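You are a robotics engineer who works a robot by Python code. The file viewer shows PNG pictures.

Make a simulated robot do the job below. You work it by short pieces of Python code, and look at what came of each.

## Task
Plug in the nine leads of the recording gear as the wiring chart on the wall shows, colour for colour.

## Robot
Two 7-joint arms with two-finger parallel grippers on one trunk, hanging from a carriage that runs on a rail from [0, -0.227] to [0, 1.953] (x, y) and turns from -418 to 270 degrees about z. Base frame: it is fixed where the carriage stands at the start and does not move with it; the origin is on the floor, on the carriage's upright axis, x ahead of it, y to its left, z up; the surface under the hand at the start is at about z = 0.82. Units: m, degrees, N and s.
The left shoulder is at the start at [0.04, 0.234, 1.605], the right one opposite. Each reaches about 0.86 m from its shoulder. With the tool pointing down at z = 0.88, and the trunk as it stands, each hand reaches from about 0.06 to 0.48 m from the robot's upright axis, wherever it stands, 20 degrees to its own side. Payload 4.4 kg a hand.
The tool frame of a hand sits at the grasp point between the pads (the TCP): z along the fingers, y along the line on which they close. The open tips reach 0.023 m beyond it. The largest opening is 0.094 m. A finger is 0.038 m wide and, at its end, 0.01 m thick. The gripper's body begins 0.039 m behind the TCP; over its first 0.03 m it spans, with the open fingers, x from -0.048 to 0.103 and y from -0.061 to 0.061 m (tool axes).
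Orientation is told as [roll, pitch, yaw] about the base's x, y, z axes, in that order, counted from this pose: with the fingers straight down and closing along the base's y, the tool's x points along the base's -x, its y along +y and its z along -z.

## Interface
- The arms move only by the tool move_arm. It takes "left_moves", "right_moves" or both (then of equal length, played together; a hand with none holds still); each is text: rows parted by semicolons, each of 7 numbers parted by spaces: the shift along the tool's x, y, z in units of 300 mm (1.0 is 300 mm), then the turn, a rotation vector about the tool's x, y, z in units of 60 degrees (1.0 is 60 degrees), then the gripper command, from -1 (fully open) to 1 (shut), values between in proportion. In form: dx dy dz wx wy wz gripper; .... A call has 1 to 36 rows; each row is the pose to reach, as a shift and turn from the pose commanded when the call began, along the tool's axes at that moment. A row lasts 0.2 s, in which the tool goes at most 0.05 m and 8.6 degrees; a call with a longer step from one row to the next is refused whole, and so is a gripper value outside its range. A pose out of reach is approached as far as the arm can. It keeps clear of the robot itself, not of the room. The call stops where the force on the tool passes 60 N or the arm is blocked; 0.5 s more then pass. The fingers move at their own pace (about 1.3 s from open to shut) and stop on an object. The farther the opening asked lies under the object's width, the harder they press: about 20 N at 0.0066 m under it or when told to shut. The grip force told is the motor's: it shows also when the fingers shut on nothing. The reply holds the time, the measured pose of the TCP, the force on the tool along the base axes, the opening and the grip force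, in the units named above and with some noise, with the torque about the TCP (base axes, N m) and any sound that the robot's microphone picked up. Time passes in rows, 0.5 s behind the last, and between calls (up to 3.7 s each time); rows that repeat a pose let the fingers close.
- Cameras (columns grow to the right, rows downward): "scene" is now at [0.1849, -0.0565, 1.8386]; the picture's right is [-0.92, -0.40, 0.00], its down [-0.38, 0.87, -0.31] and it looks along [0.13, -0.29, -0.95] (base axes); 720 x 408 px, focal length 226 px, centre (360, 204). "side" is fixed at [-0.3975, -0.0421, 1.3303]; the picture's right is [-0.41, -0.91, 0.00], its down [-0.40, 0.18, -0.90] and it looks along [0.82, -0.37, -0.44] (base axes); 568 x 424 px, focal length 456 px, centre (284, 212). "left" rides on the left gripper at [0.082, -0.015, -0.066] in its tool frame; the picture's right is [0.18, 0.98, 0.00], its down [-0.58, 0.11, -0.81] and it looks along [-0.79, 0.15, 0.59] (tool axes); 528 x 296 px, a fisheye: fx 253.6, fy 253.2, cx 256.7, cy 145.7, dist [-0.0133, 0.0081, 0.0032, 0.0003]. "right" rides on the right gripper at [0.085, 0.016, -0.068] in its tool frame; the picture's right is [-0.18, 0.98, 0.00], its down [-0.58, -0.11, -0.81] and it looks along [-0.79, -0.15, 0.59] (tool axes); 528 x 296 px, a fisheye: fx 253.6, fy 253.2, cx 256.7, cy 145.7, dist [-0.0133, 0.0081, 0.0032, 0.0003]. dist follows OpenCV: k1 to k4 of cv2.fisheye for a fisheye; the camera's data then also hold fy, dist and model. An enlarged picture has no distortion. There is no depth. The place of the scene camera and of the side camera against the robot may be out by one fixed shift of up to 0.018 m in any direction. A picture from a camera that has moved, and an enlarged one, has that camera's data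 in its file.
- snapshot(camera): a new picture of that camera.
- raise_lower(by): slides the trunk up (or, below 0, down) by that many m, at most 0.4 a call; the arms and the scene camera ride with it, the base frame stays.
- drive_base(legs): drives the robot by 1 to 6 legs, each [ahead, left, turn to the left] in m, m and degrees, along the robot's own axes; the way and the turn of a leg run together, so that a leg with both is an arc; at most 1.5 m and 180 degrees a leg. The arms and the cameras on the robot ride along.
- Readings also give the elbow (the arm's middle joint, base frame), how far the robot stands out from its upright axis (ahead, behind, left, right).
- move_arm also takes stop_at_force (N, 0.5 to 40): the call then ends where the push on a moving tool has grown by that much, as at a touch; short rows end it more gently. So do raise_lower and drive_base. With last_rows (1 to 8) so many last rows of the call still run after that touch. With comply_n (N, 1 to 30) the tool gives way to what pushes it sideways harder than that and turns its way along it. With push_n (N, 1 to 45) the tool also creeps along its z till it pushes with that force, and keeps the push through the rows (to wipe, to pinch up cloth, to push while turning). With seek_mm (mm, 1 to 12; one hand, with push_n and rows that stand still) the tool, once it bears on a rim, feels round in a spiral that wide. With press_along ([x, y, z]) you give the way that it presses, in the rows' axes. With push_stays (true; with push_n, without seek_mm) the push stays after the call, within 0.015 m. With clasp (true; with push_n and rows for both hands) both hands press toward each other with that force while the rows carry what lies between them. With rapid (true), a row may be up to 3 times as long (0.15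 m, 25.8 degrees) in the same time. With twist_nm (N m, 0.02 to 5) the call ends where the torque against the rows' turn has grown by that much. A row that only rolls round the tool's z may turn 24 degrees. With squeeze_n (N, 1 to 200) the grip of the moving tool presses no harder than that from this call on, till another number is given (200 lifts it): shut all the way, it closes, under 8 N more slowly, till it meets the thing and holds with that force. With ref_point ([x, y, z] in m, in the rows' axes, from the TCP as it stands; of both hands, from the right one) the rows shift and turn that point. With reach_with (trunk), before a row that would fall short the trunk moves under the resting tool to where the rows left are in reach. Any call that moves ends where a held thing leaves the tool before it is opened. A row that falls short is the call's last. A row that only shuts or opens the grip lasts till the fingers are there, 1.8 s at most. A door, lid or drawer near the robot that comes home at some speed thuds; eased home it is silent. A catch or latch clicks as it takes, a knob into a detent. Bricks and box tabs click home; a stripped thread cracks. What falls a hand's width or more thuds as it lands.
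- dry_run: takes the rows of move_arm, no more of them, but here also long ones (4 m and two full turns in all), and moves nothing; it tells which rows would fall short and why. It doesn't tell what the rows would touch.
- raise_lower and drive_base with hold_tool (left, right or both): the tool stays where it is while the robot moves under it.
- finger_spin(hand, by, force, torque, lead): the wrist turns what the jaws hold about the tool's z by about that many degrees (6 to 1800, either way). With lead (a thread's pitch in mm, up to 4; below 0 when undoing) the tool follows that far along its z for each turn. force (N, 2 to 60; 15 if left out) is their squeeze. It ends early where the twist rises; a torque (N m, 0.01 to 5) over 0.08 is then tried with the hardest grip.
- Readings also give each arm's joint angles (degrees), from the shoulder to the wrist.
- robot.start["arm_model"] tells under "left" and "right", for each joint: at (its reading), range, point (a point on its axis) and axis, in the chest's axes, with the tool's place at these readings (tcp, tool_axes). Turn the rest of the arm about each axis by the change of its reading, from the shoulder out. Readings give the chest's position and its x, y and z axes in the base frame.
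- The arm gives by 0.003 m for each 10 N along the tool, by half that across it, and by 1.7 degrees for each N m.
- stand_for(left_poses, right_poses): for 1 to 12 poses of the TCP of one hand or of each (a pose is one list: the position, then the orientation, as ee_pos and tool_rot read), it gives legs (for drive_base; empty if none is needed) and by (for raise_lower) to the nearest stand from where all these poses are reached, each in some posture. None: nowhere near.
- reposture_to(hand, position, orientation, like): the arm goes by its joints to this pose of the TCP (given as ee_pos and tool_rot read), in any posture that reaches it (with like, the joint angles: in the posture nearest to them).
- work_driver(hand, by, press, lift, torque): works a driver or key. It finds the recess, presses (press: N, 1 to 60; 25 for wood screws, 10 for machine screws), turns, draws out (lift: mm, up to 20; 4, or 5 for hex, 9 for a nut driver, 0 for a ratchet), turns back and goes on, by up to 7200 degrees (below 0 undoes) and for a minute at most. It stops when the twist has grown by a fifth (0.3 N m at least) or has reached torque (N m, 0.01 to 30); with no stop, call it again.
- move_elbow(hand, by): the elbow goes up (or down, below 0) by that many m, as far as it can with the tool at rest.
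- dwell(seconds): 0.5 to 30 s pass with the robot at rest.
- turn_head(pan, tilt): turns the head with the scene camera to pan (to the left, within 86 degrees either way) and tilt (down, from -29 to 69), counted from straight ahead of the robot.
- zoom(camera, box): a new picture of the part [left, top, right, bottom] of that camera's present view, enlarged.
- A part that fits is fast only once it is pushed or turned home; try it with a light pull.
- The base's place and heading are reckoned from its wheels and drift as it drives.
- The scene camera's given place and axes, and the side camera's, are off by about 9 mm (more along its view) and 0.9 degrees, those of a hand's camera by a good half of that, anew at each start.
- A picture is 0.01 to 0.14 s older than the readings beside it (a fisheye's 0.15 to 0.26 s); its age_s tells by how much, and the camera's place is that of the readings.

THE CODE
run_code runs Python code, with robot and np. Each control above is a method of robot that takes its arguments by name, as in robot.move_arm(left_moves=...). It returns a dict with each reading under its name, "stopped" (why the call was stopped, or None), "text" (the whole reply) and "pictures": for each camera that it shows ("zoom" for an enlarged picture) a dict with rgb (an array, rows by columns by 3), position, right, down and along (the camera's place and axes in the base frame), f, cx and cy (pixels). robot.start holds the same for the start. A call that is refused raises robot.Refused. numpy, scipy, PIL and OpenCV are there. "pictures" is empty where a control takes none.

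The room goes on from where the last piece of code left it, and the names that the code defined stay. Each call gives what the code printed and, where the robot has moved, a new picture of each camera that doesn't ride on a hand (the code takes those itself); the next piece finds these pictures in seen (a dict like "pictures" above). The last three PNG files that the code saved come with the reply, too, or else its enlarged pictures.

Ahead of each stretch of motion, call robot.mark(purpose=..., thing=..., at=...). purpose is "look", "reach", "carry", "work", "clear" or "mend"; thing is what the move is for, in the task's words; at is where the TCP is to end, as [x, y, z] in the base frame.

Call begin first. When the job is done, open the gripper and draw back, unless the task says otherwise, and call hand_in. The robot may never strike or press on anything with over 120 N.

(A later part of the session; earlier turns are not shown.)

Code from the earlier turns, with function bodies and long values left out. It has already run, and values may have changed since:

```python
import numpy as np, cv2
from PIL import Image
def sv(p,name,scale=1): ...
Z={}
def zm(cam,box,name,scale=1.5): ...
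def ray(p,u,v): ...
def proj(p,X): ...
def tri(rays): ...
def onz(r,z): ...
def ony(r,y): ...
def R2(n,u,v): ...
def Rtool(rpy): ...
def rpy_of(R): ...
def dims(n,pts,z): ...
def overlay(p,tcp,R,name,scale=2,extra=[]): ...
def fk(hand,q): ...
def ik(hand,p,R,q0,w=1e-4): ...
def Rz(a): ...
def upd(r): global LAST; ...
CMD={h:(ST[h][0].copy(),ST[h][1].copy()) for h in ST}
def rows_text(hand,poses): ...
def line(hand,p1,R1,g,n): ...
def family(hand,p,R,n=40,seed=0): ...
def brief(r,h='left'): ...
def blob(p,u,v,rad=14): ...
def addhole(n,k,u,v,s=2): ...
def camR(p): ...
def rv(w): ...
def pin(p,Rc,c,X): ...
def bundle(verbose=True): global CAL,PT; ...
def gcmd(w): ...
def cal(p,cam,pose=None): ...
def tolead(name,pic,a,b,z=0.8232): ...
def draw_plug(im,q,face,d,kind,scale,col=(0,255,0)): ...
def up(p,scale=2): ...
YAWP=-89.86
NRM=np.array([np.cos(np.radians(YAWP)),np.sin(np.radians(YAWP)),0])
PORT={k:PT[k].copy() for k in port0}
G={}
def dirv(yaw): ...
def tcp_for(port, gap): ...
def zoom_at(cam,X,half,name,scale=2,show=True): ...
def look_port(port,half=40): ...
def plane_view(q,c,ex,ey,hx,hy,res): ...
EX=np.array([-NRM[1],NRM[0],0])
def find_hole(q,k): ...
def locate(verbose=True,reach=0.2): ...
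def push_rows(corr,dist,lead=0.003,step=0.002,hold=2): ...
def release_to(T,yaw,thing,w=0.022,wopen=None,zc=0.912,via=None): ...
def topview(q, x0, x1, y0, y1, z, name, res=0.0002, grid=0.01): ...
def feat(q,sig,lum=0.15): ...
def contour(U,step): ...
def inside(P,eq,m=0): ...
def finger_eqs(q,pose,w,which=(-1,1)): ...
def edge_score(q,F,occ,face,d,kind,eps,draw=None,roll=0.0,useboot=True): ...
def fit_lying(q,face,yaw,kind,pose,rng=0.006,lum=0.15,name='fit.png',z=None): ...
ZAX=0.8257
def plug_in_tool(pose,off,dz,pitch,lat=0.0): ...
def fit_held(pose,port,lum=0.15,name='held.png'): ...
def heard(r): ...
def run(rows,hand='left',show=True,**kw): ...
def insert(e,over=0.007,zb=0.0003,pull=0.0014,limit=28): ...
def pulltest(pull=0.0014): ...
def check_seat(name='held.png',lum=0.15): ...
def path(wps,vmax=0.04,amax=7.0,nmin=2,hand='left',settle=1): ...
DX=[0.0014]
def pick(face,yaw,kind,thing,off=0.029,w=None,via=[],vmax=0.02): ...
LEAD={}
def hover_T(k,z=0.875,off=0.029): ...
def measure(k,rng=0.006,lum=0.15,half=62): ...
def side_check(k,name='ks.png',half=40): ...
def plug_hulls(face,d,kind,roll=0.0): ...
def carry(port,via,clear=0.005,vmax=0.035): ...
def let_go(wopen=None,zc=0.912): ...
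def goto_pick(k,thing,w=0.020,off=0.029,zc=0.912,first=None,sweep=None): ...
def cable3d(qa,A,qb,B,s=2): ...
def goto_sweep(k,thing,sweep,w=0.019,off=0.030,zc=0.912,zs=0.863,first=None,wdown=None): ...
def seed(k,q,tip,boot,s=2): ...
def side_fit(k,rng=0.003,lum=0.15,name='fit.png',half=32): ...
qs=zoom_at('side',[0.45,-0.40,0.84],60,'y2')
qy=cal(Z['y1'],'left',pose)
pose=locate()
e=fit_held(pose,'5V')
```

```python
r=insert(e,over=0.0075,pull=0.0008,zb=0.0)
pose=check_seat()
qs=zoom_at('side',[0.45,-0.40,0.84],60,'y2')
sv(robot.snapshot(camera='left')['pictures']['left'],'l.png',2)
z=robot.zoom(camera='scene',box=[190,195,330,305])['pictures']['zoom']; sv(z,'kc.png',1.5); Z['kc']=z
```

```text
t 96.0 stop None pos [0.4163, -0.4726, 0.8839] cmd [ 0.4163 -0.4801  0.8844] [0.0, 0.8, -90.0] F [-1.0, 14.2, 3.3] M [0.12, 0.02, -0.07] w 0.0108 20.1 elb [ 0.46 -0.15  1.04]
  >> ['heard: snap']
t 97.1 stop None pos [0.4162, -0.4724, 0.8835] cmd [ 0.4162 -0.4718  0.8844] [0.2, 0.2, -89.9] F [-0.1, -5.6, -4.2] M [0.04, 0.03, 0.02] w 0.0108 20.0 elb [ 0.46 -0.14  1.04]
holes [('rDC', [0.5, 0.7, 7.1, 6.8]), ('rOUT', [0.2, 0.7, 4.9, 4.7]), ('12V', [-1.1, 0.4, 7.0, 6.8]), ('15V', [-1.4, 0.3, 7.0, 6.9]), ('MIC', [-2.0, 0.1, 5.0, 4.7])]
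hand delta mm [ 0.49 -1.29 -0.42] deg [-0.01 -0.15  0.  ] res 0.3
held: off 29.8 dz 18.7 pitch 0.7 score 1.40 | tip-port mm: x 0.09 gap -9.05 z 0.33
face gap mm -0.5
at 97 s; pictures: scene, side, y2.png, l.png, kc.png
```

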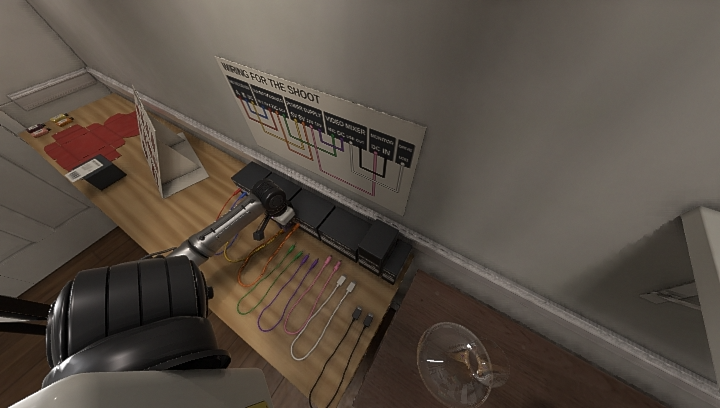

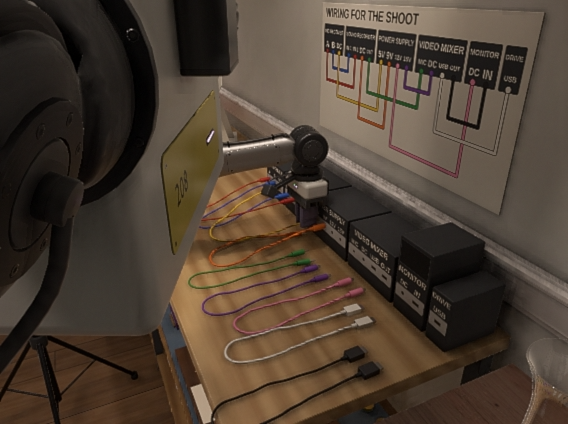

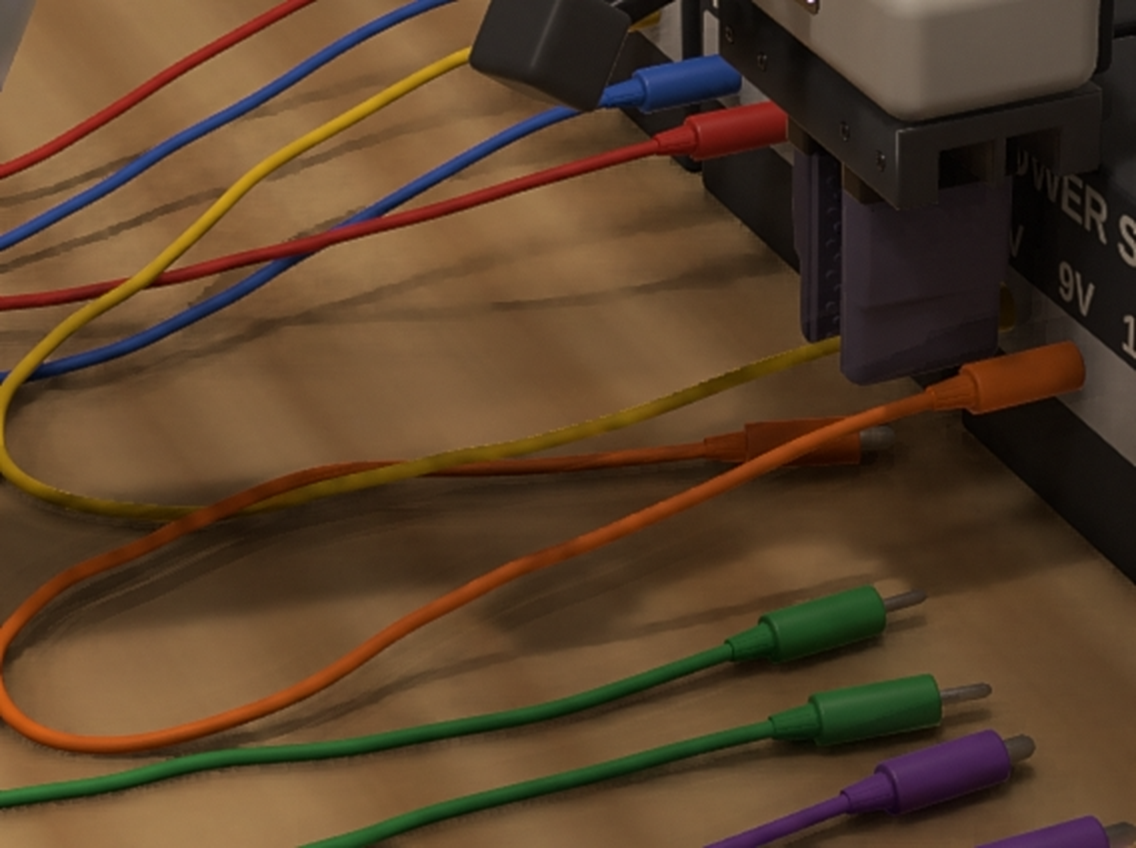

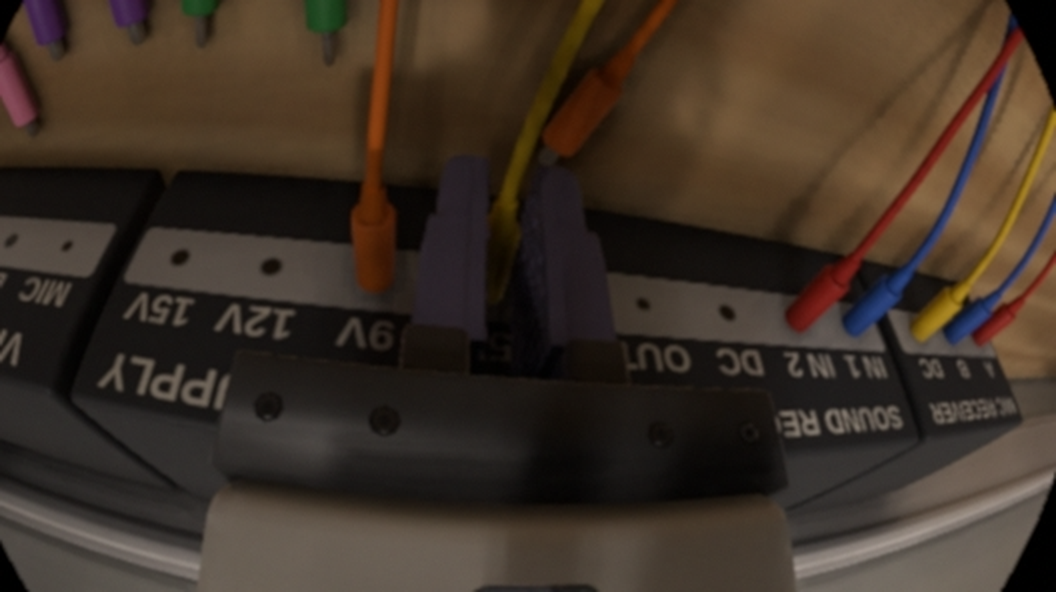

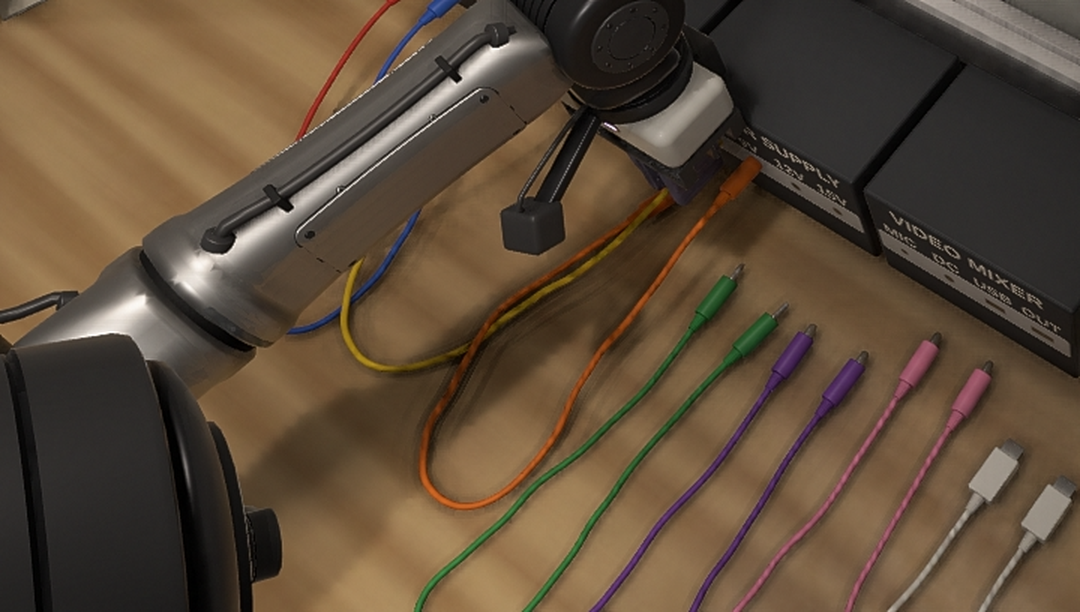

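```python
seed('or1',qs,(893,436),(706,448)); f,yaw,kind=measure('or1',rng=0.003,half=48); side_check('or1',half=40)
sv(Z['hv'],'hv.png',1.5)
```

```text
or1 len 47.1 (array([ 0.4358, -0.4732,  0.8257]), np.float64(-107.56919427017625))
holes [('rDC', [0.5, 0.7, 7.1, 6.8]), ('rOUT', [0.2, 0.7, 4.9, 4.7]), ('12V', [-1.1, 0.4, 7.0, 6.8]), ('15V', [-1.4, 0.3, 7.0, 6.9]), ('MIC', [-2.0, 0.1, 5.0, 4.8])]
hand delta mm [ 0.49 -1.29 -0.41] deg [-0.01 -0.15 -0.  ] res 0.3
lying fit: face [ 0.4359 -0.4734  0.8257] yaw -106.8 shift [ 0.1 -0.2  0.7] score 0.562
at 97 s; pictures: fit.png, ks.png, hv.png
```

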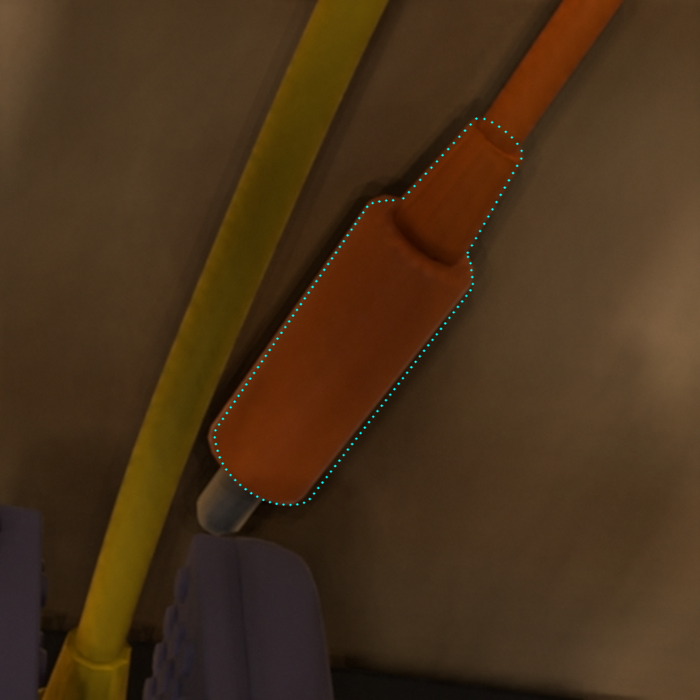

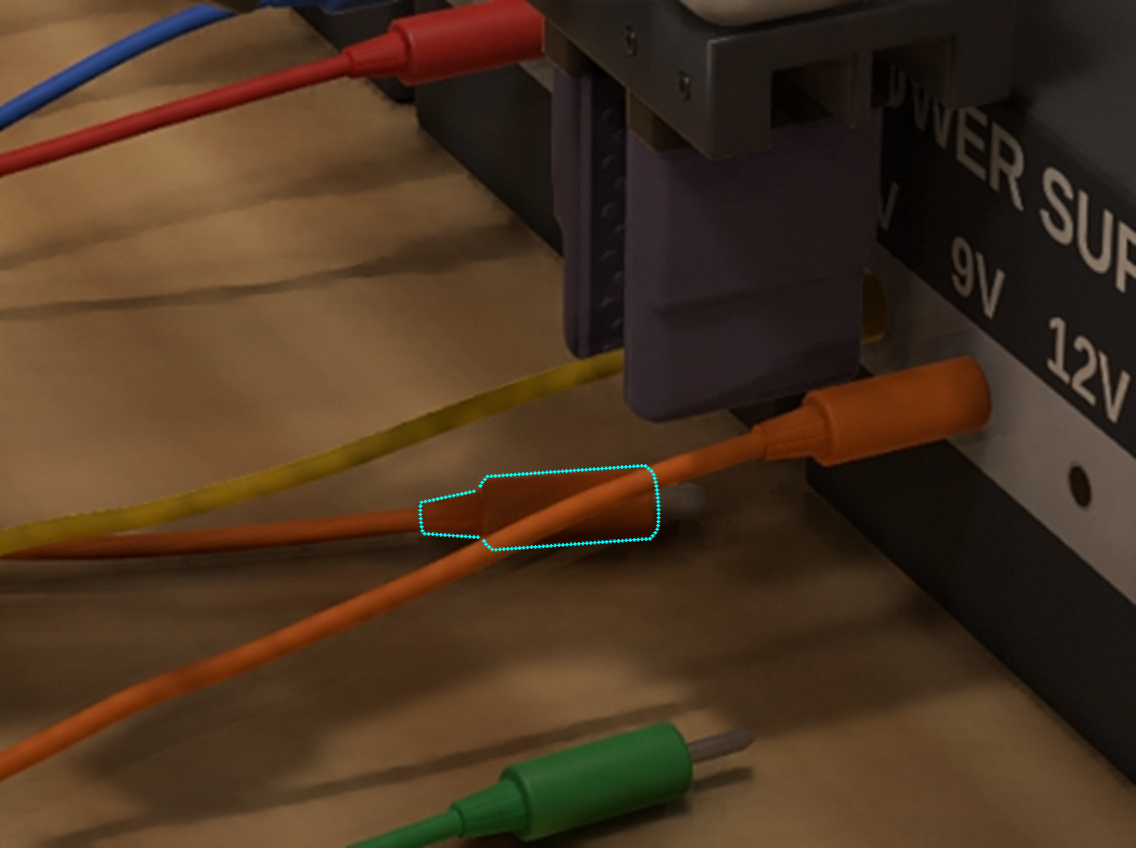

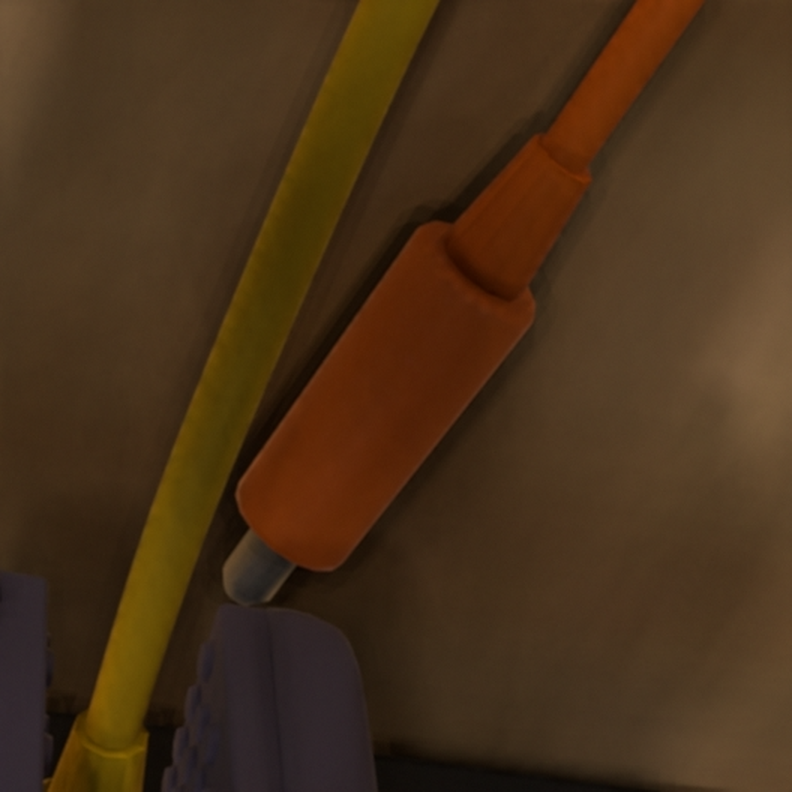

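```python
DX[0]=0.0006
print(cable3d(cal(Z['hv'],'left',pose),[(118/.75,720/.75),(160/.75,560/.75),(220/.75,400/.75),(300/.75,200/.75),(395/.75,10/.75)],cal(Z['ks'],'side'),[(700,345),(620,363),(500,398),(400,435),(300,472),(200,503)]))
r=goto_sweep('or1','orange lead, second plug',+0.008,w=0.018,off=0.034,zc=0.908,zs=0.862)
f,yaw,kind=measure('or1',rng=0.003); side_check('or1',half=45)
```

```text
[[ 0.4172 -0.4639  0.8642  0.    ]
 [ 0.4174 -0.4497  0.8636  0.0001]
 [ 0.419  -0.4385  0.8617  0.    ]
 [ 0.4212 -0.4268  0.8586  0.0001]
 [ 0.4243 -0.4171  0.8549  0.0001]]
t 101.4 stop None pos [0.4466, -0.4396, 0.8626] cmd [ 0.4451 -0.4408  0.862 ] [-0.2, 0.2, -106.9] F [1.0, -0.1, 0.2] M [0.01, 0.01, 0.01] w 0.0178 0.1 elb [ 0.48 -0.12  1.06]
holes [('15V', [-3.8, -0.0, 7.0, 6.9]), ('MIC', [-4.1, -0.1, 4.9, 4.6])]
hand delta mm [ 2.63 -0.85 -0.35] deg [ 0.02 -0.06  0.08] res 0.6
lying fit: face [ 0.4339 -0.4728  0.8257] yaw -109.0 shift [-1.9  0.6 -2.2] score 0.584
at 101 s; pictures: scene, side, fit.png, ks.png
```

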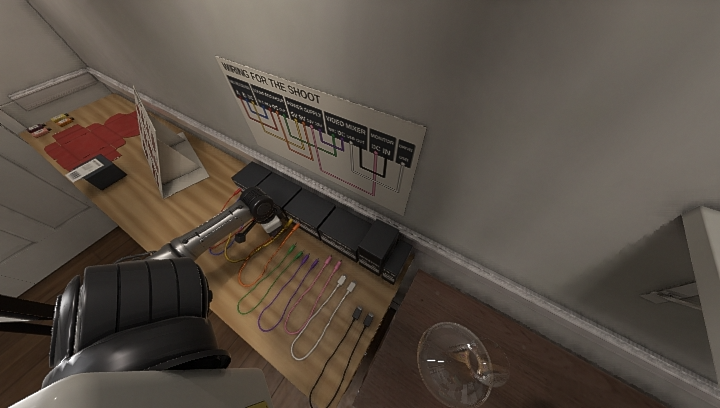

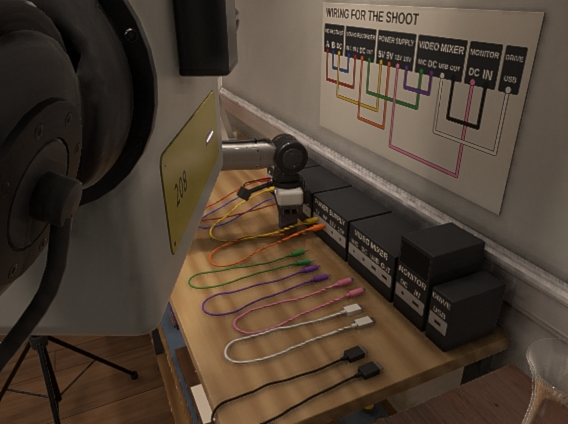

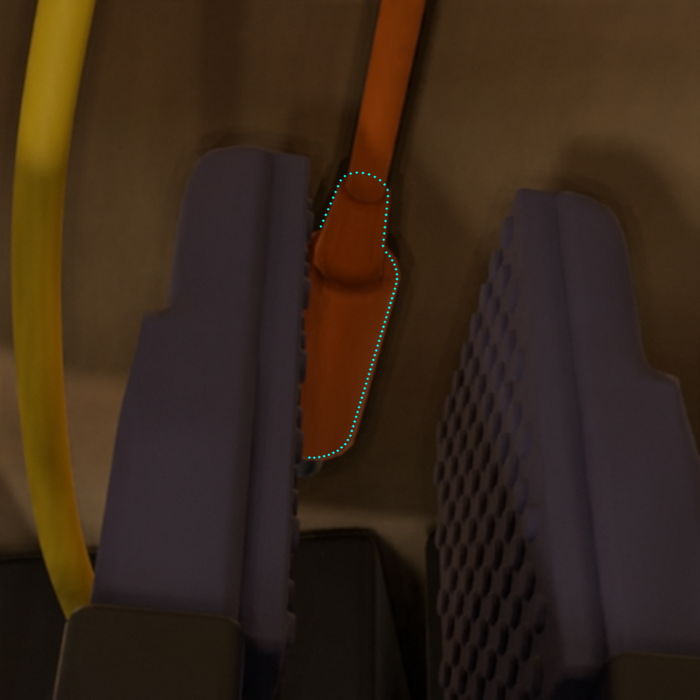

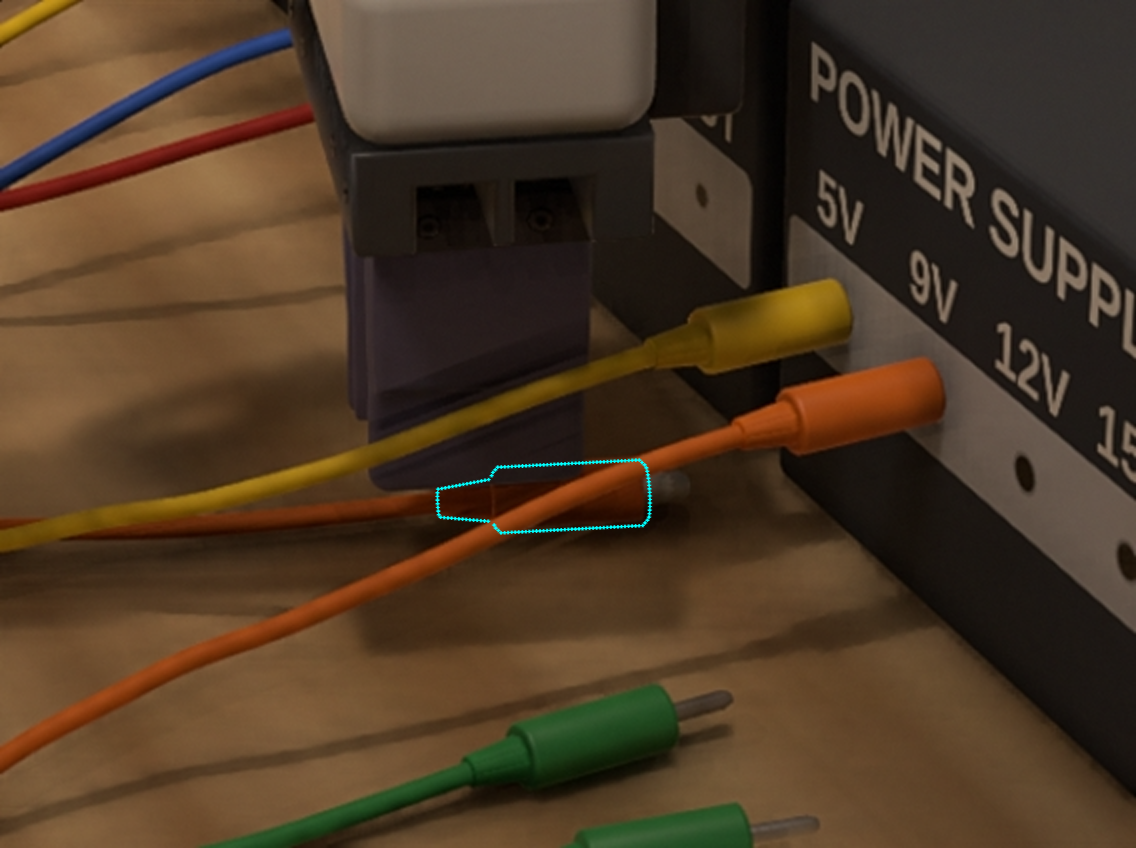

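```python
r=pick(np.array([0.4343,-0.4728,ZAX]),-108.5,'dc','orange lead, second plug',off=0.033); G['dz']=0.0183; G['dx']=-0.0009
r=carry('rDC',[[0.456,-0.440,0.858],[0.485,-0.445,0.880],[0.501,-0.450,0.884]])
pose=locate(reach=0.25); e=fit_held(pose,'rDC')
```

```text
t 103.1 stop None pos [0.445, -0.4415, 0.8436] cmd [ 0.4442 -0.4415  0.8438] [-0.2, 0.1, -108.4] F [0.3, -0.2, 0.9] M [-0.01, -0.01, -0.01] w 0.0106 20.0 elb [ 0.47 -0.12  1.06]
t 105.4 stop None pos [0.5043, -0.4566, 0.8822] cmd [ 0.5029 -0.4564  0.8833] [-0.1, 0.3, -90.0] F [-1.0, 0.0, 0.3] M [0.0, 0.01, 0.02] w 0.0106 19.6 elb [ 0.48 -0.13  1.07]
holes [('rOUT', [-1.7, 0.1, 4.8, 4.6]), ('12V', [-1.7, -0.0, 7.0, 6.7]), ('15V', [-1.9, 0.0, 7.0, 6.8])]
hand delta mm [ 1.6  -0.06  0.03] deg [-0.   -0.04  0.03] res 0.2
held: off 32.7 dz 18.7 pitch 0.6 score 1.29 | tip-port mm: x 0.74 gap 4.54 z -0.25
at 105 s; pictures: scene, side, held.png
```

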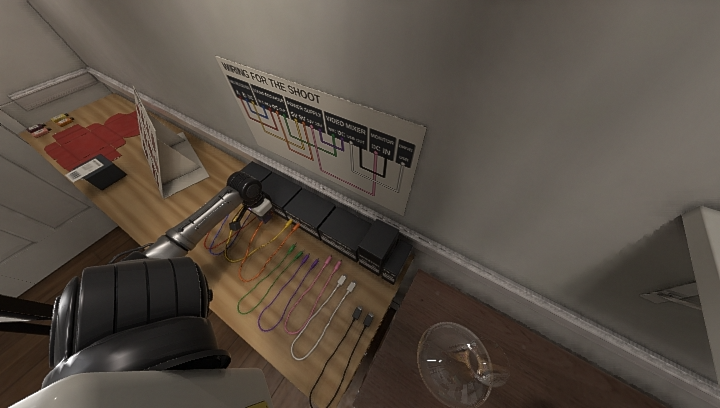

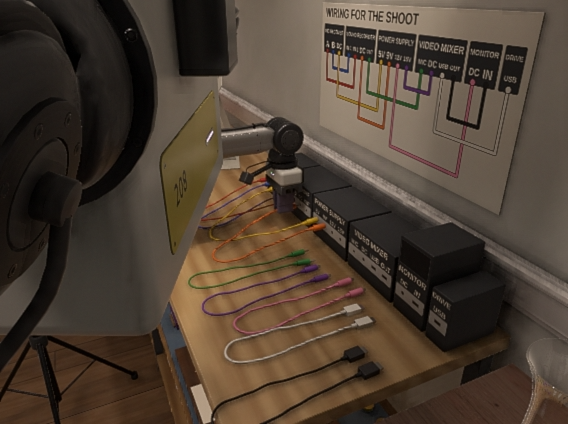

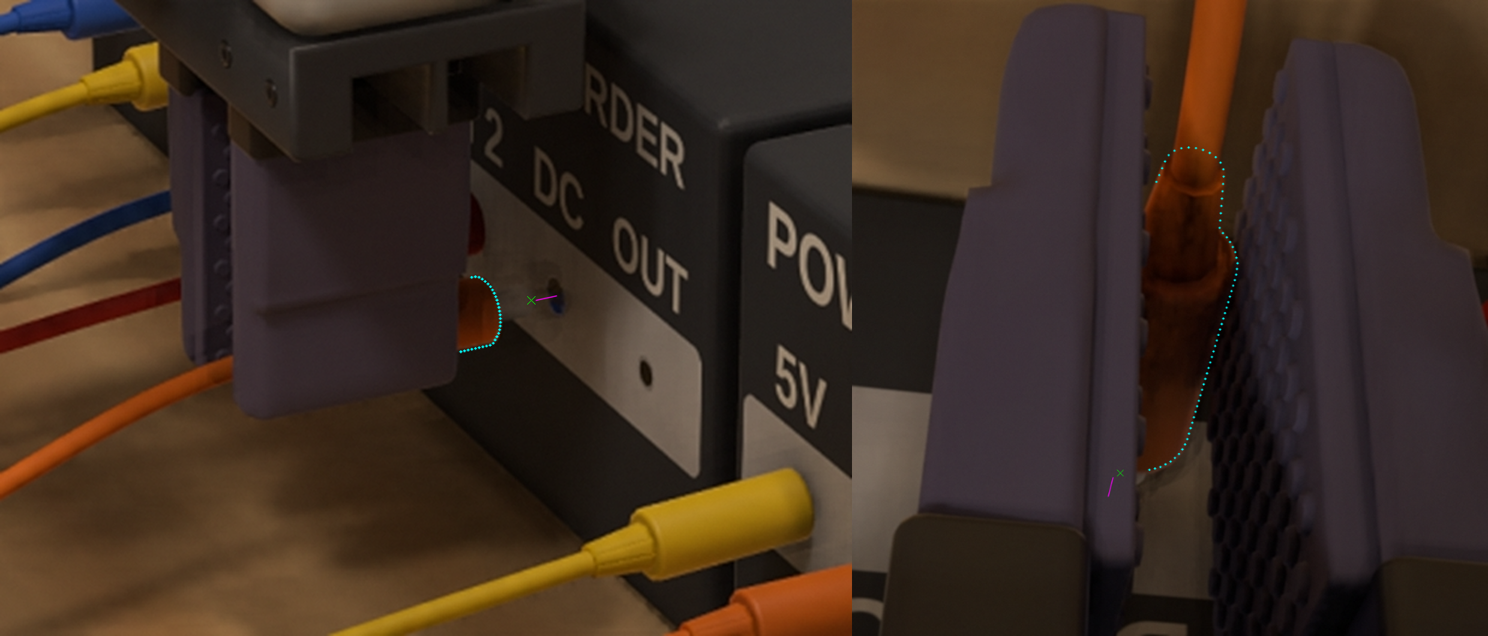

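```python
r=insert(e,over=0.0075,pull=0.0006,zb=0.0)
pose=check_seat()
side_fit('gr1')
qs=zoom_at('side',[0.38,-0.41,0.84],60,'y2')
z=robot.zoom(camera='scene',box=[220,205,360,315])['pictures']['zoom']; sv(z,'kc.png',1.5); Z['kc']=z
```

```text
t 108.0 stop None pos [0.5019, -0.4706, 0.8835] cmd [ 0.5022 -0.4769  0.8836] [-0.2, 0.9, -90.0] F [0.4, 11.8, 2.8] M [0.08, 0.0, 0.02] w 0.0106 19.8 elb [ 0.48 -0.15  1.06]
  >> ['heard: snap']
t 109.1 stop None pos [0.5019, -0.4704, 0.8832] cmd [ 0.5022 -0.4688  0.8836] [0.0, 0.6, -90.0] F [1.6, -3.2, -3.7] M [0.11, -0.11, 0.08] w 0.0106 20.3 elb [ 0.48 -0.15  1.06]
holes [('rOUT', [-1.8, 0.9, 4.8, 4.6]), ('12V', [-3.4, 0.6, 7.1, 6.8])]
hand delta mm [ 1.48 -1.39 -0.14] deg [-0.01 -0.14  0.09] res 0.2
held: off 32.5 dz 18.1 pitch 1.9 score 1.24 | tip-port mm: x -0.05 gap -9.01 z 0.57
face gap mm -0.5
lying fit: face [ 0.3608 -0.4395  0.8257] yaw -86.7 shift [-0.1  0.5 -0.5] score 0.505
at 109 s; pictures: scene, side, fit.png, y2.png, kc.png
```

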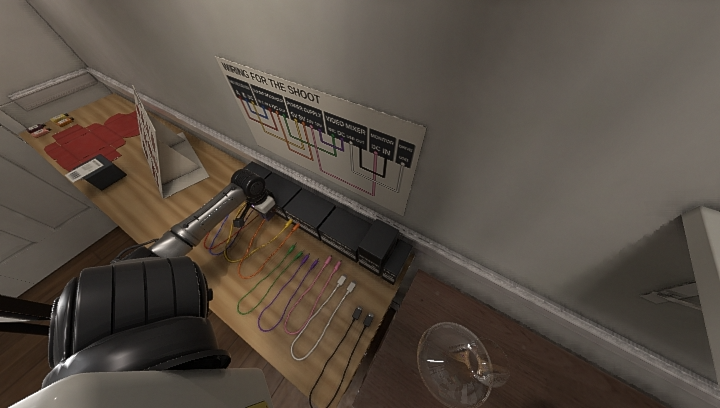

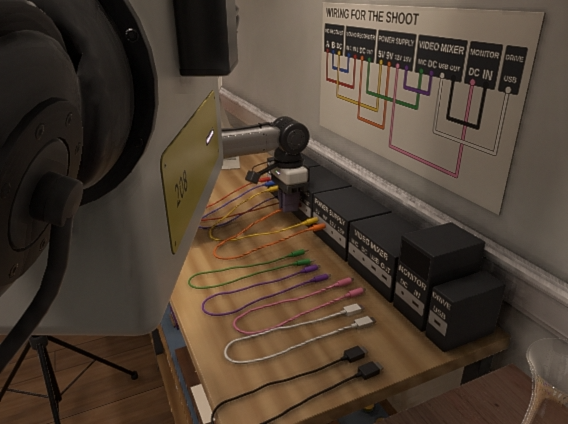

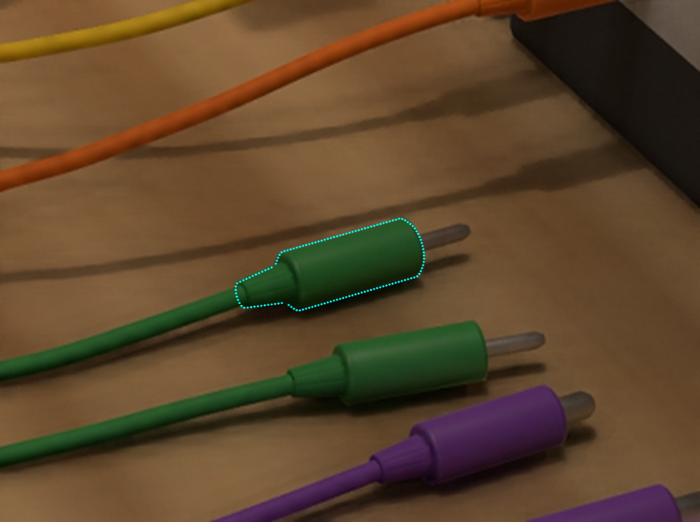

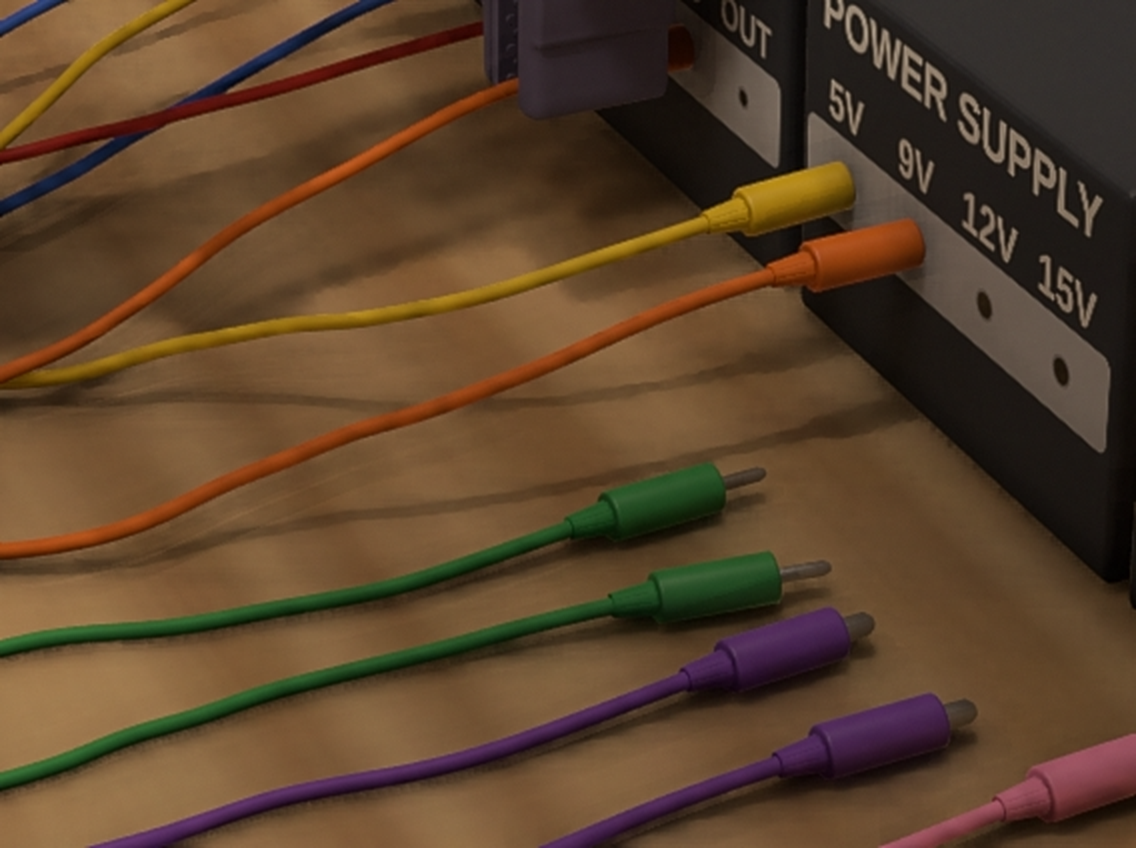

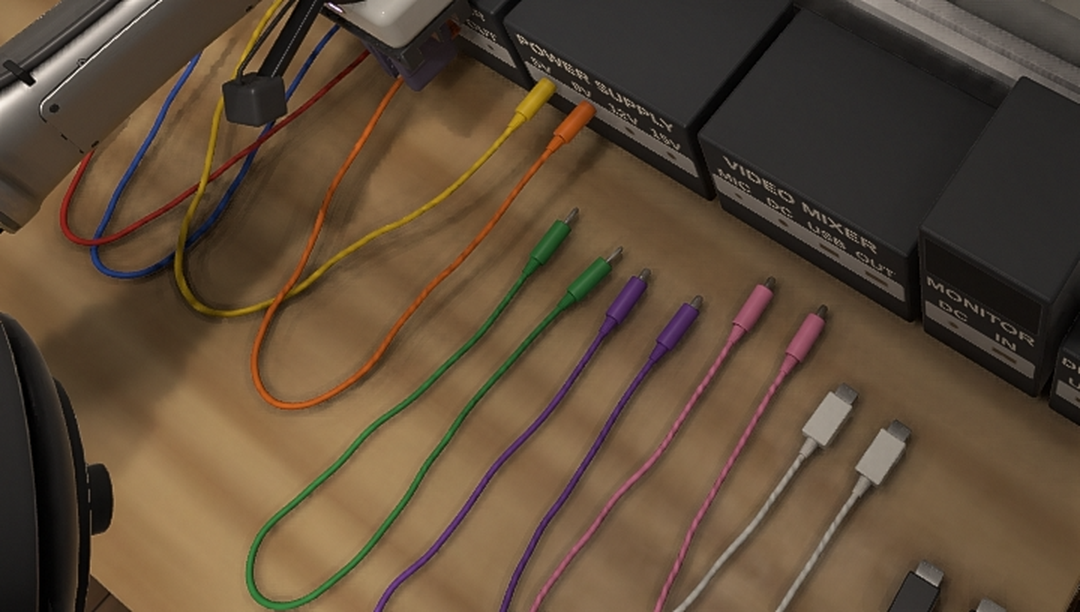

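```python
def goto_pick(k,thing,w=0.020,off=0.029,zc=0.912,first=None,sweep=None,zs=0.864):
    f,yaw,kind=LEAD[k]; T=f-dirv(yaw)*off; T[0]-=DX[0]; rp=[0,0,yaw]
    via=let_go(zc=zc) if first is None else first
    P=CMD['left'][0]; S=T+[sweep or 0,0,0]; y0=rpy_of(CMD['left'][1])[2]
    D=np.linalg.norm((S-P)[:2])
    for t in ([0.5] if 0.05<D<0.1 else [0.25,0.75] if D>=0.1 else []):
        m=P+(S-P)*t; via+=[(np.array([m[0],m[1],zc+0.002]),[0,0,y0+(yaw-y0)*t],w)]
    via+=[(np.array([S[0],S[1],zc-0.010]),rp,w),(np.array([S[0],S[1],0.880]),rp,w)]
    if sweep: via+=[(np.array([S[0]-sweep*0.1,S[1],zs+0.003]),rp,w),(np.array([T[0],T[1],zs]),rp,w),(np.array([T[0],T[1],zs-0.003]),rp,w)]
    else: via+=[(np.array([T[0],T[1],0.864]),rp,w)]
    return pick(f,yaw,kind,thing,off=off,w=w,via=via,vmax=0.035)
DX[0]=0.0005
r=goto_pick('gr1','green lead, first plug',w=0.020,sweep=-0.005)
G['dz']=0.0184; G['dx']=-0.0012
r=carry('rOUT',[[0.355,-0.411,0.872],[0.362,-0.418,0.903],[0.415,-0.437,0.913],[0.464,-0.447,0.904]])
pose=locate(reach=0.25); e=fit_held(pose,'rOUT')
```

```text
t 114.6 stop None pos [0.36, -0.4099, 0.8439] cmd [ 0.3587 -0.4105  0.8438] [0.0, 0.0, -86.7] F [-0.1, 0.3, -0.4] M [0.02, -0.02, 0.03] w 0.0107 19.6 elb [ 0.43 -0.09  1.03]
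t 117.5 stop None pos [0.4694, -0.4564, 0.8836] cmd [ 0.4686 -0.456   0.8835] [0.1, 0.5, -89.6] F [-0.5, 0.1, -1.1] M [0.01, 0.01, 0.0] w 0.0107 20.0 elb [ 0.48 -0.13  1.06]
holes [('12V', [-2.7, 0.8, 7.0, 6.8]), ('15V', [-3.1, 0.8, 7.1, 6.7])]
hand delta mm [ 1.44 -1.14 -0.07] deg [-0.01 -0.05  0.14] res 0.2
held: off 28.1 dz 17.4 pitch 2.8 score 1.00 | tip-port mm: x 0.36 gap 4.03 z 1.62
at 118 s; pictures: scene, side, held.png
```

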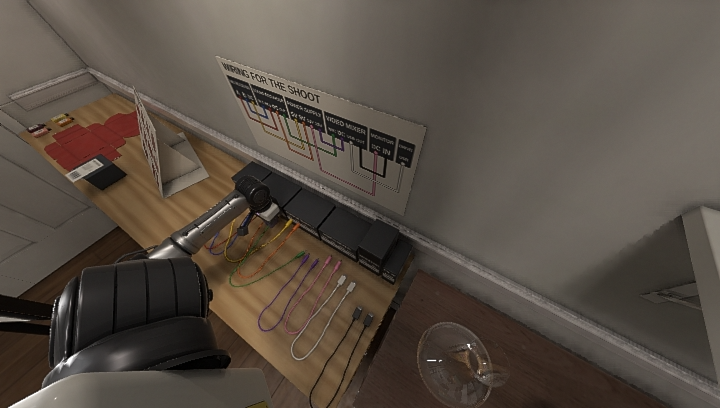

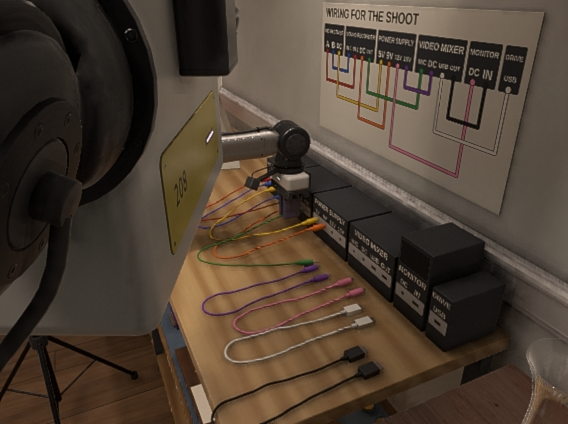

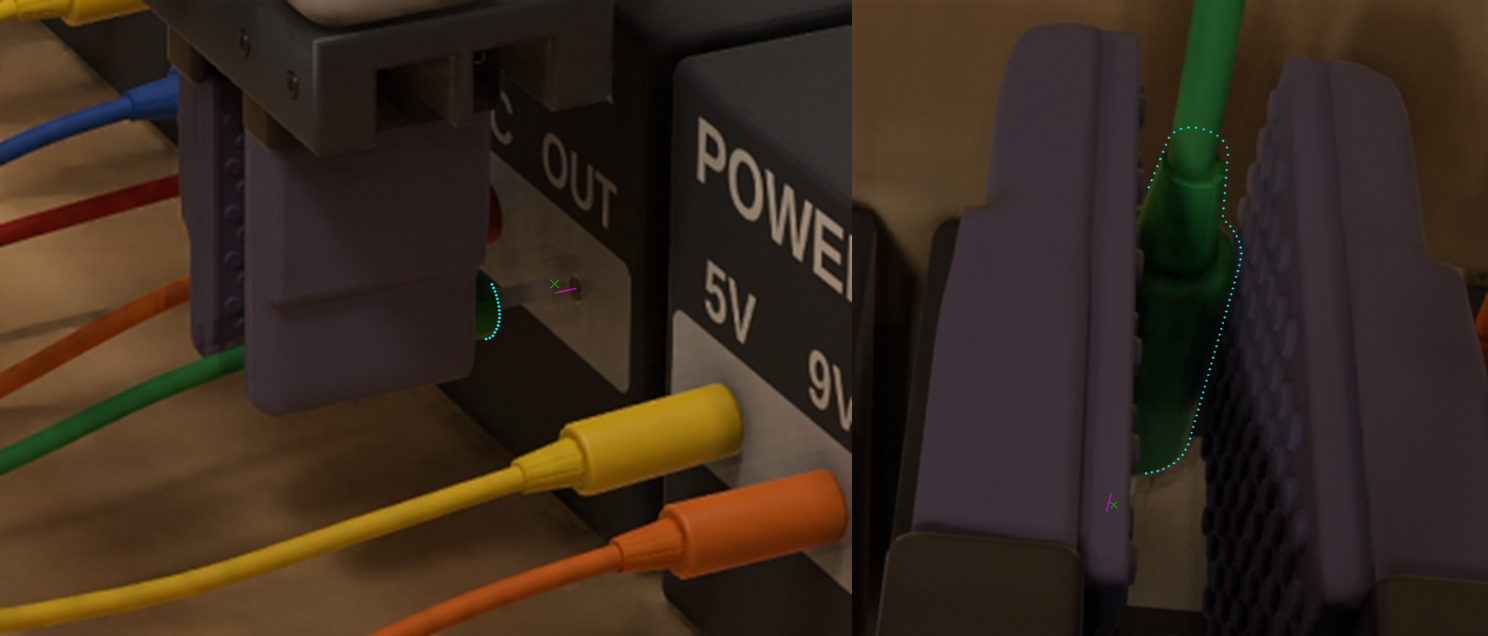

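```python
def pin_view(name='pin.png',half=14):
    port=G['port']; q=zoom_at('side',PORT[port]-NRM*0.008,half,'kp',show=False)
    # view in the upright plane through the plug's axis
    c=PORT[port]+EX*((G['tip']-PORT[port])@EX)-NRM*0.010
    im,xs,ys=plane_view(q,c,NRM,[0,0,-1],0.016,0.010,0.00004)
    a=im.astype(float); lo,hi=np.percentile(a,1),np.percentile(a,99.5); im=np.clip((a-lo)/(hi-lo)*255,0,255).astype(np.uint8).copy()
    H,W=im.shape[:2]
    for k in range(-4,5):
        v=int(H/2-k*25); cv2.line(im,(W-18 if k else W-60,v),(W,v),(0,255,255),1); cv2.line(im,(0,v),(18 if k else 60,v),(0,255,255),1)
    for u in range(0,W,25): cv2.circle(im,(u,H//2),1,(0,255,255),-1)
    cv2.drawMarker(im,(int(W/2+((G['tip']-c)@NRM)/0.00004),int(H/2-(G['tip'][2]-c[2])/0.00004)),(0,255,0),cv2.MARKER_TILTED_CROSS,10,1)
    Image.fromarray(im).save(name)
pin_view()
```

```text
at 118 s; pictures: pin.png
```

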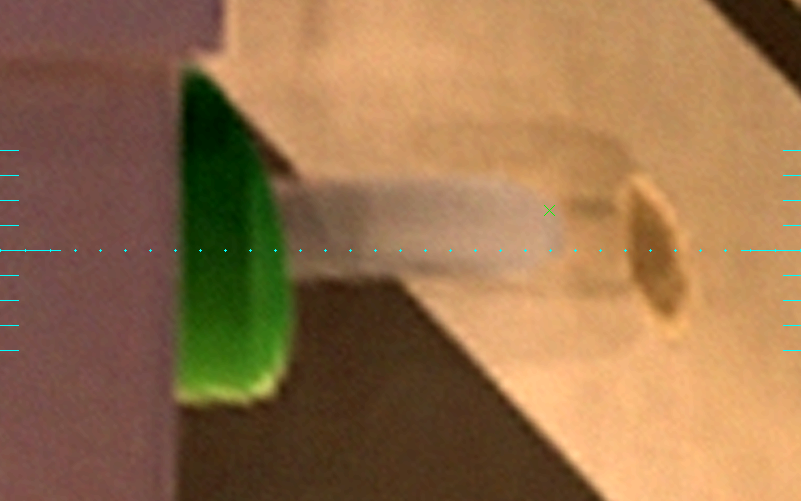

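```python
e[2]=0.0009
r=insert(e,over=0.008,pull=0.0002,zb=0.0)
pose=check_seat()
qs=zoom_at('side',[0.29,-0.43,0.84],60,'y2')
z=robot.zoom(camera='scene',box=[220,205,360,315])['pictures']['zoom']; sv(z,'kc.png',1.5); Z['kc']=z
```

```text
t 120.5 stop None pos [0.4692, -0.4734, 0.8832] cmd [ 0.4683 -0.481   0.8826] [0.0, 0.7, -90.1] F [-0.8, 15.1, 6.6] M [0.07, -0.01, 0.01] w 0.0107 19.8 elb [ 0.48 -0.15  1.06]
  >> ['heard: snap']
t 121.6 stop None pos [0.469, -0.4732, 0.883] cmd [ 0.4683 -0.4728  0.8826] [0.2, 0.4, -89.9] F [0.9, -2.7, -0.8] M [0.06, -0.01, 0.07] w 0.0107 19.4 elb [ 0.47 -0.15  1.06]
holes [('12V', [-2.4, 0.6, 7.0, 6.8]), ('15V', [-2.8, 0.5, 7.1, 6.7])]
hand delta mm [ 1.16 -1.07 -0.26] deg [-0.01 -0.08  0.11] res 0.3
held: off 28.8 dz 17.0 pitch 3.4 score 0.98 | tip-port mm: x -0.30 gap -13.36 z 1.04
face gap mm -0.4
at 122 s; pictures: scene, side, held.png, y2.png, kc.png
```

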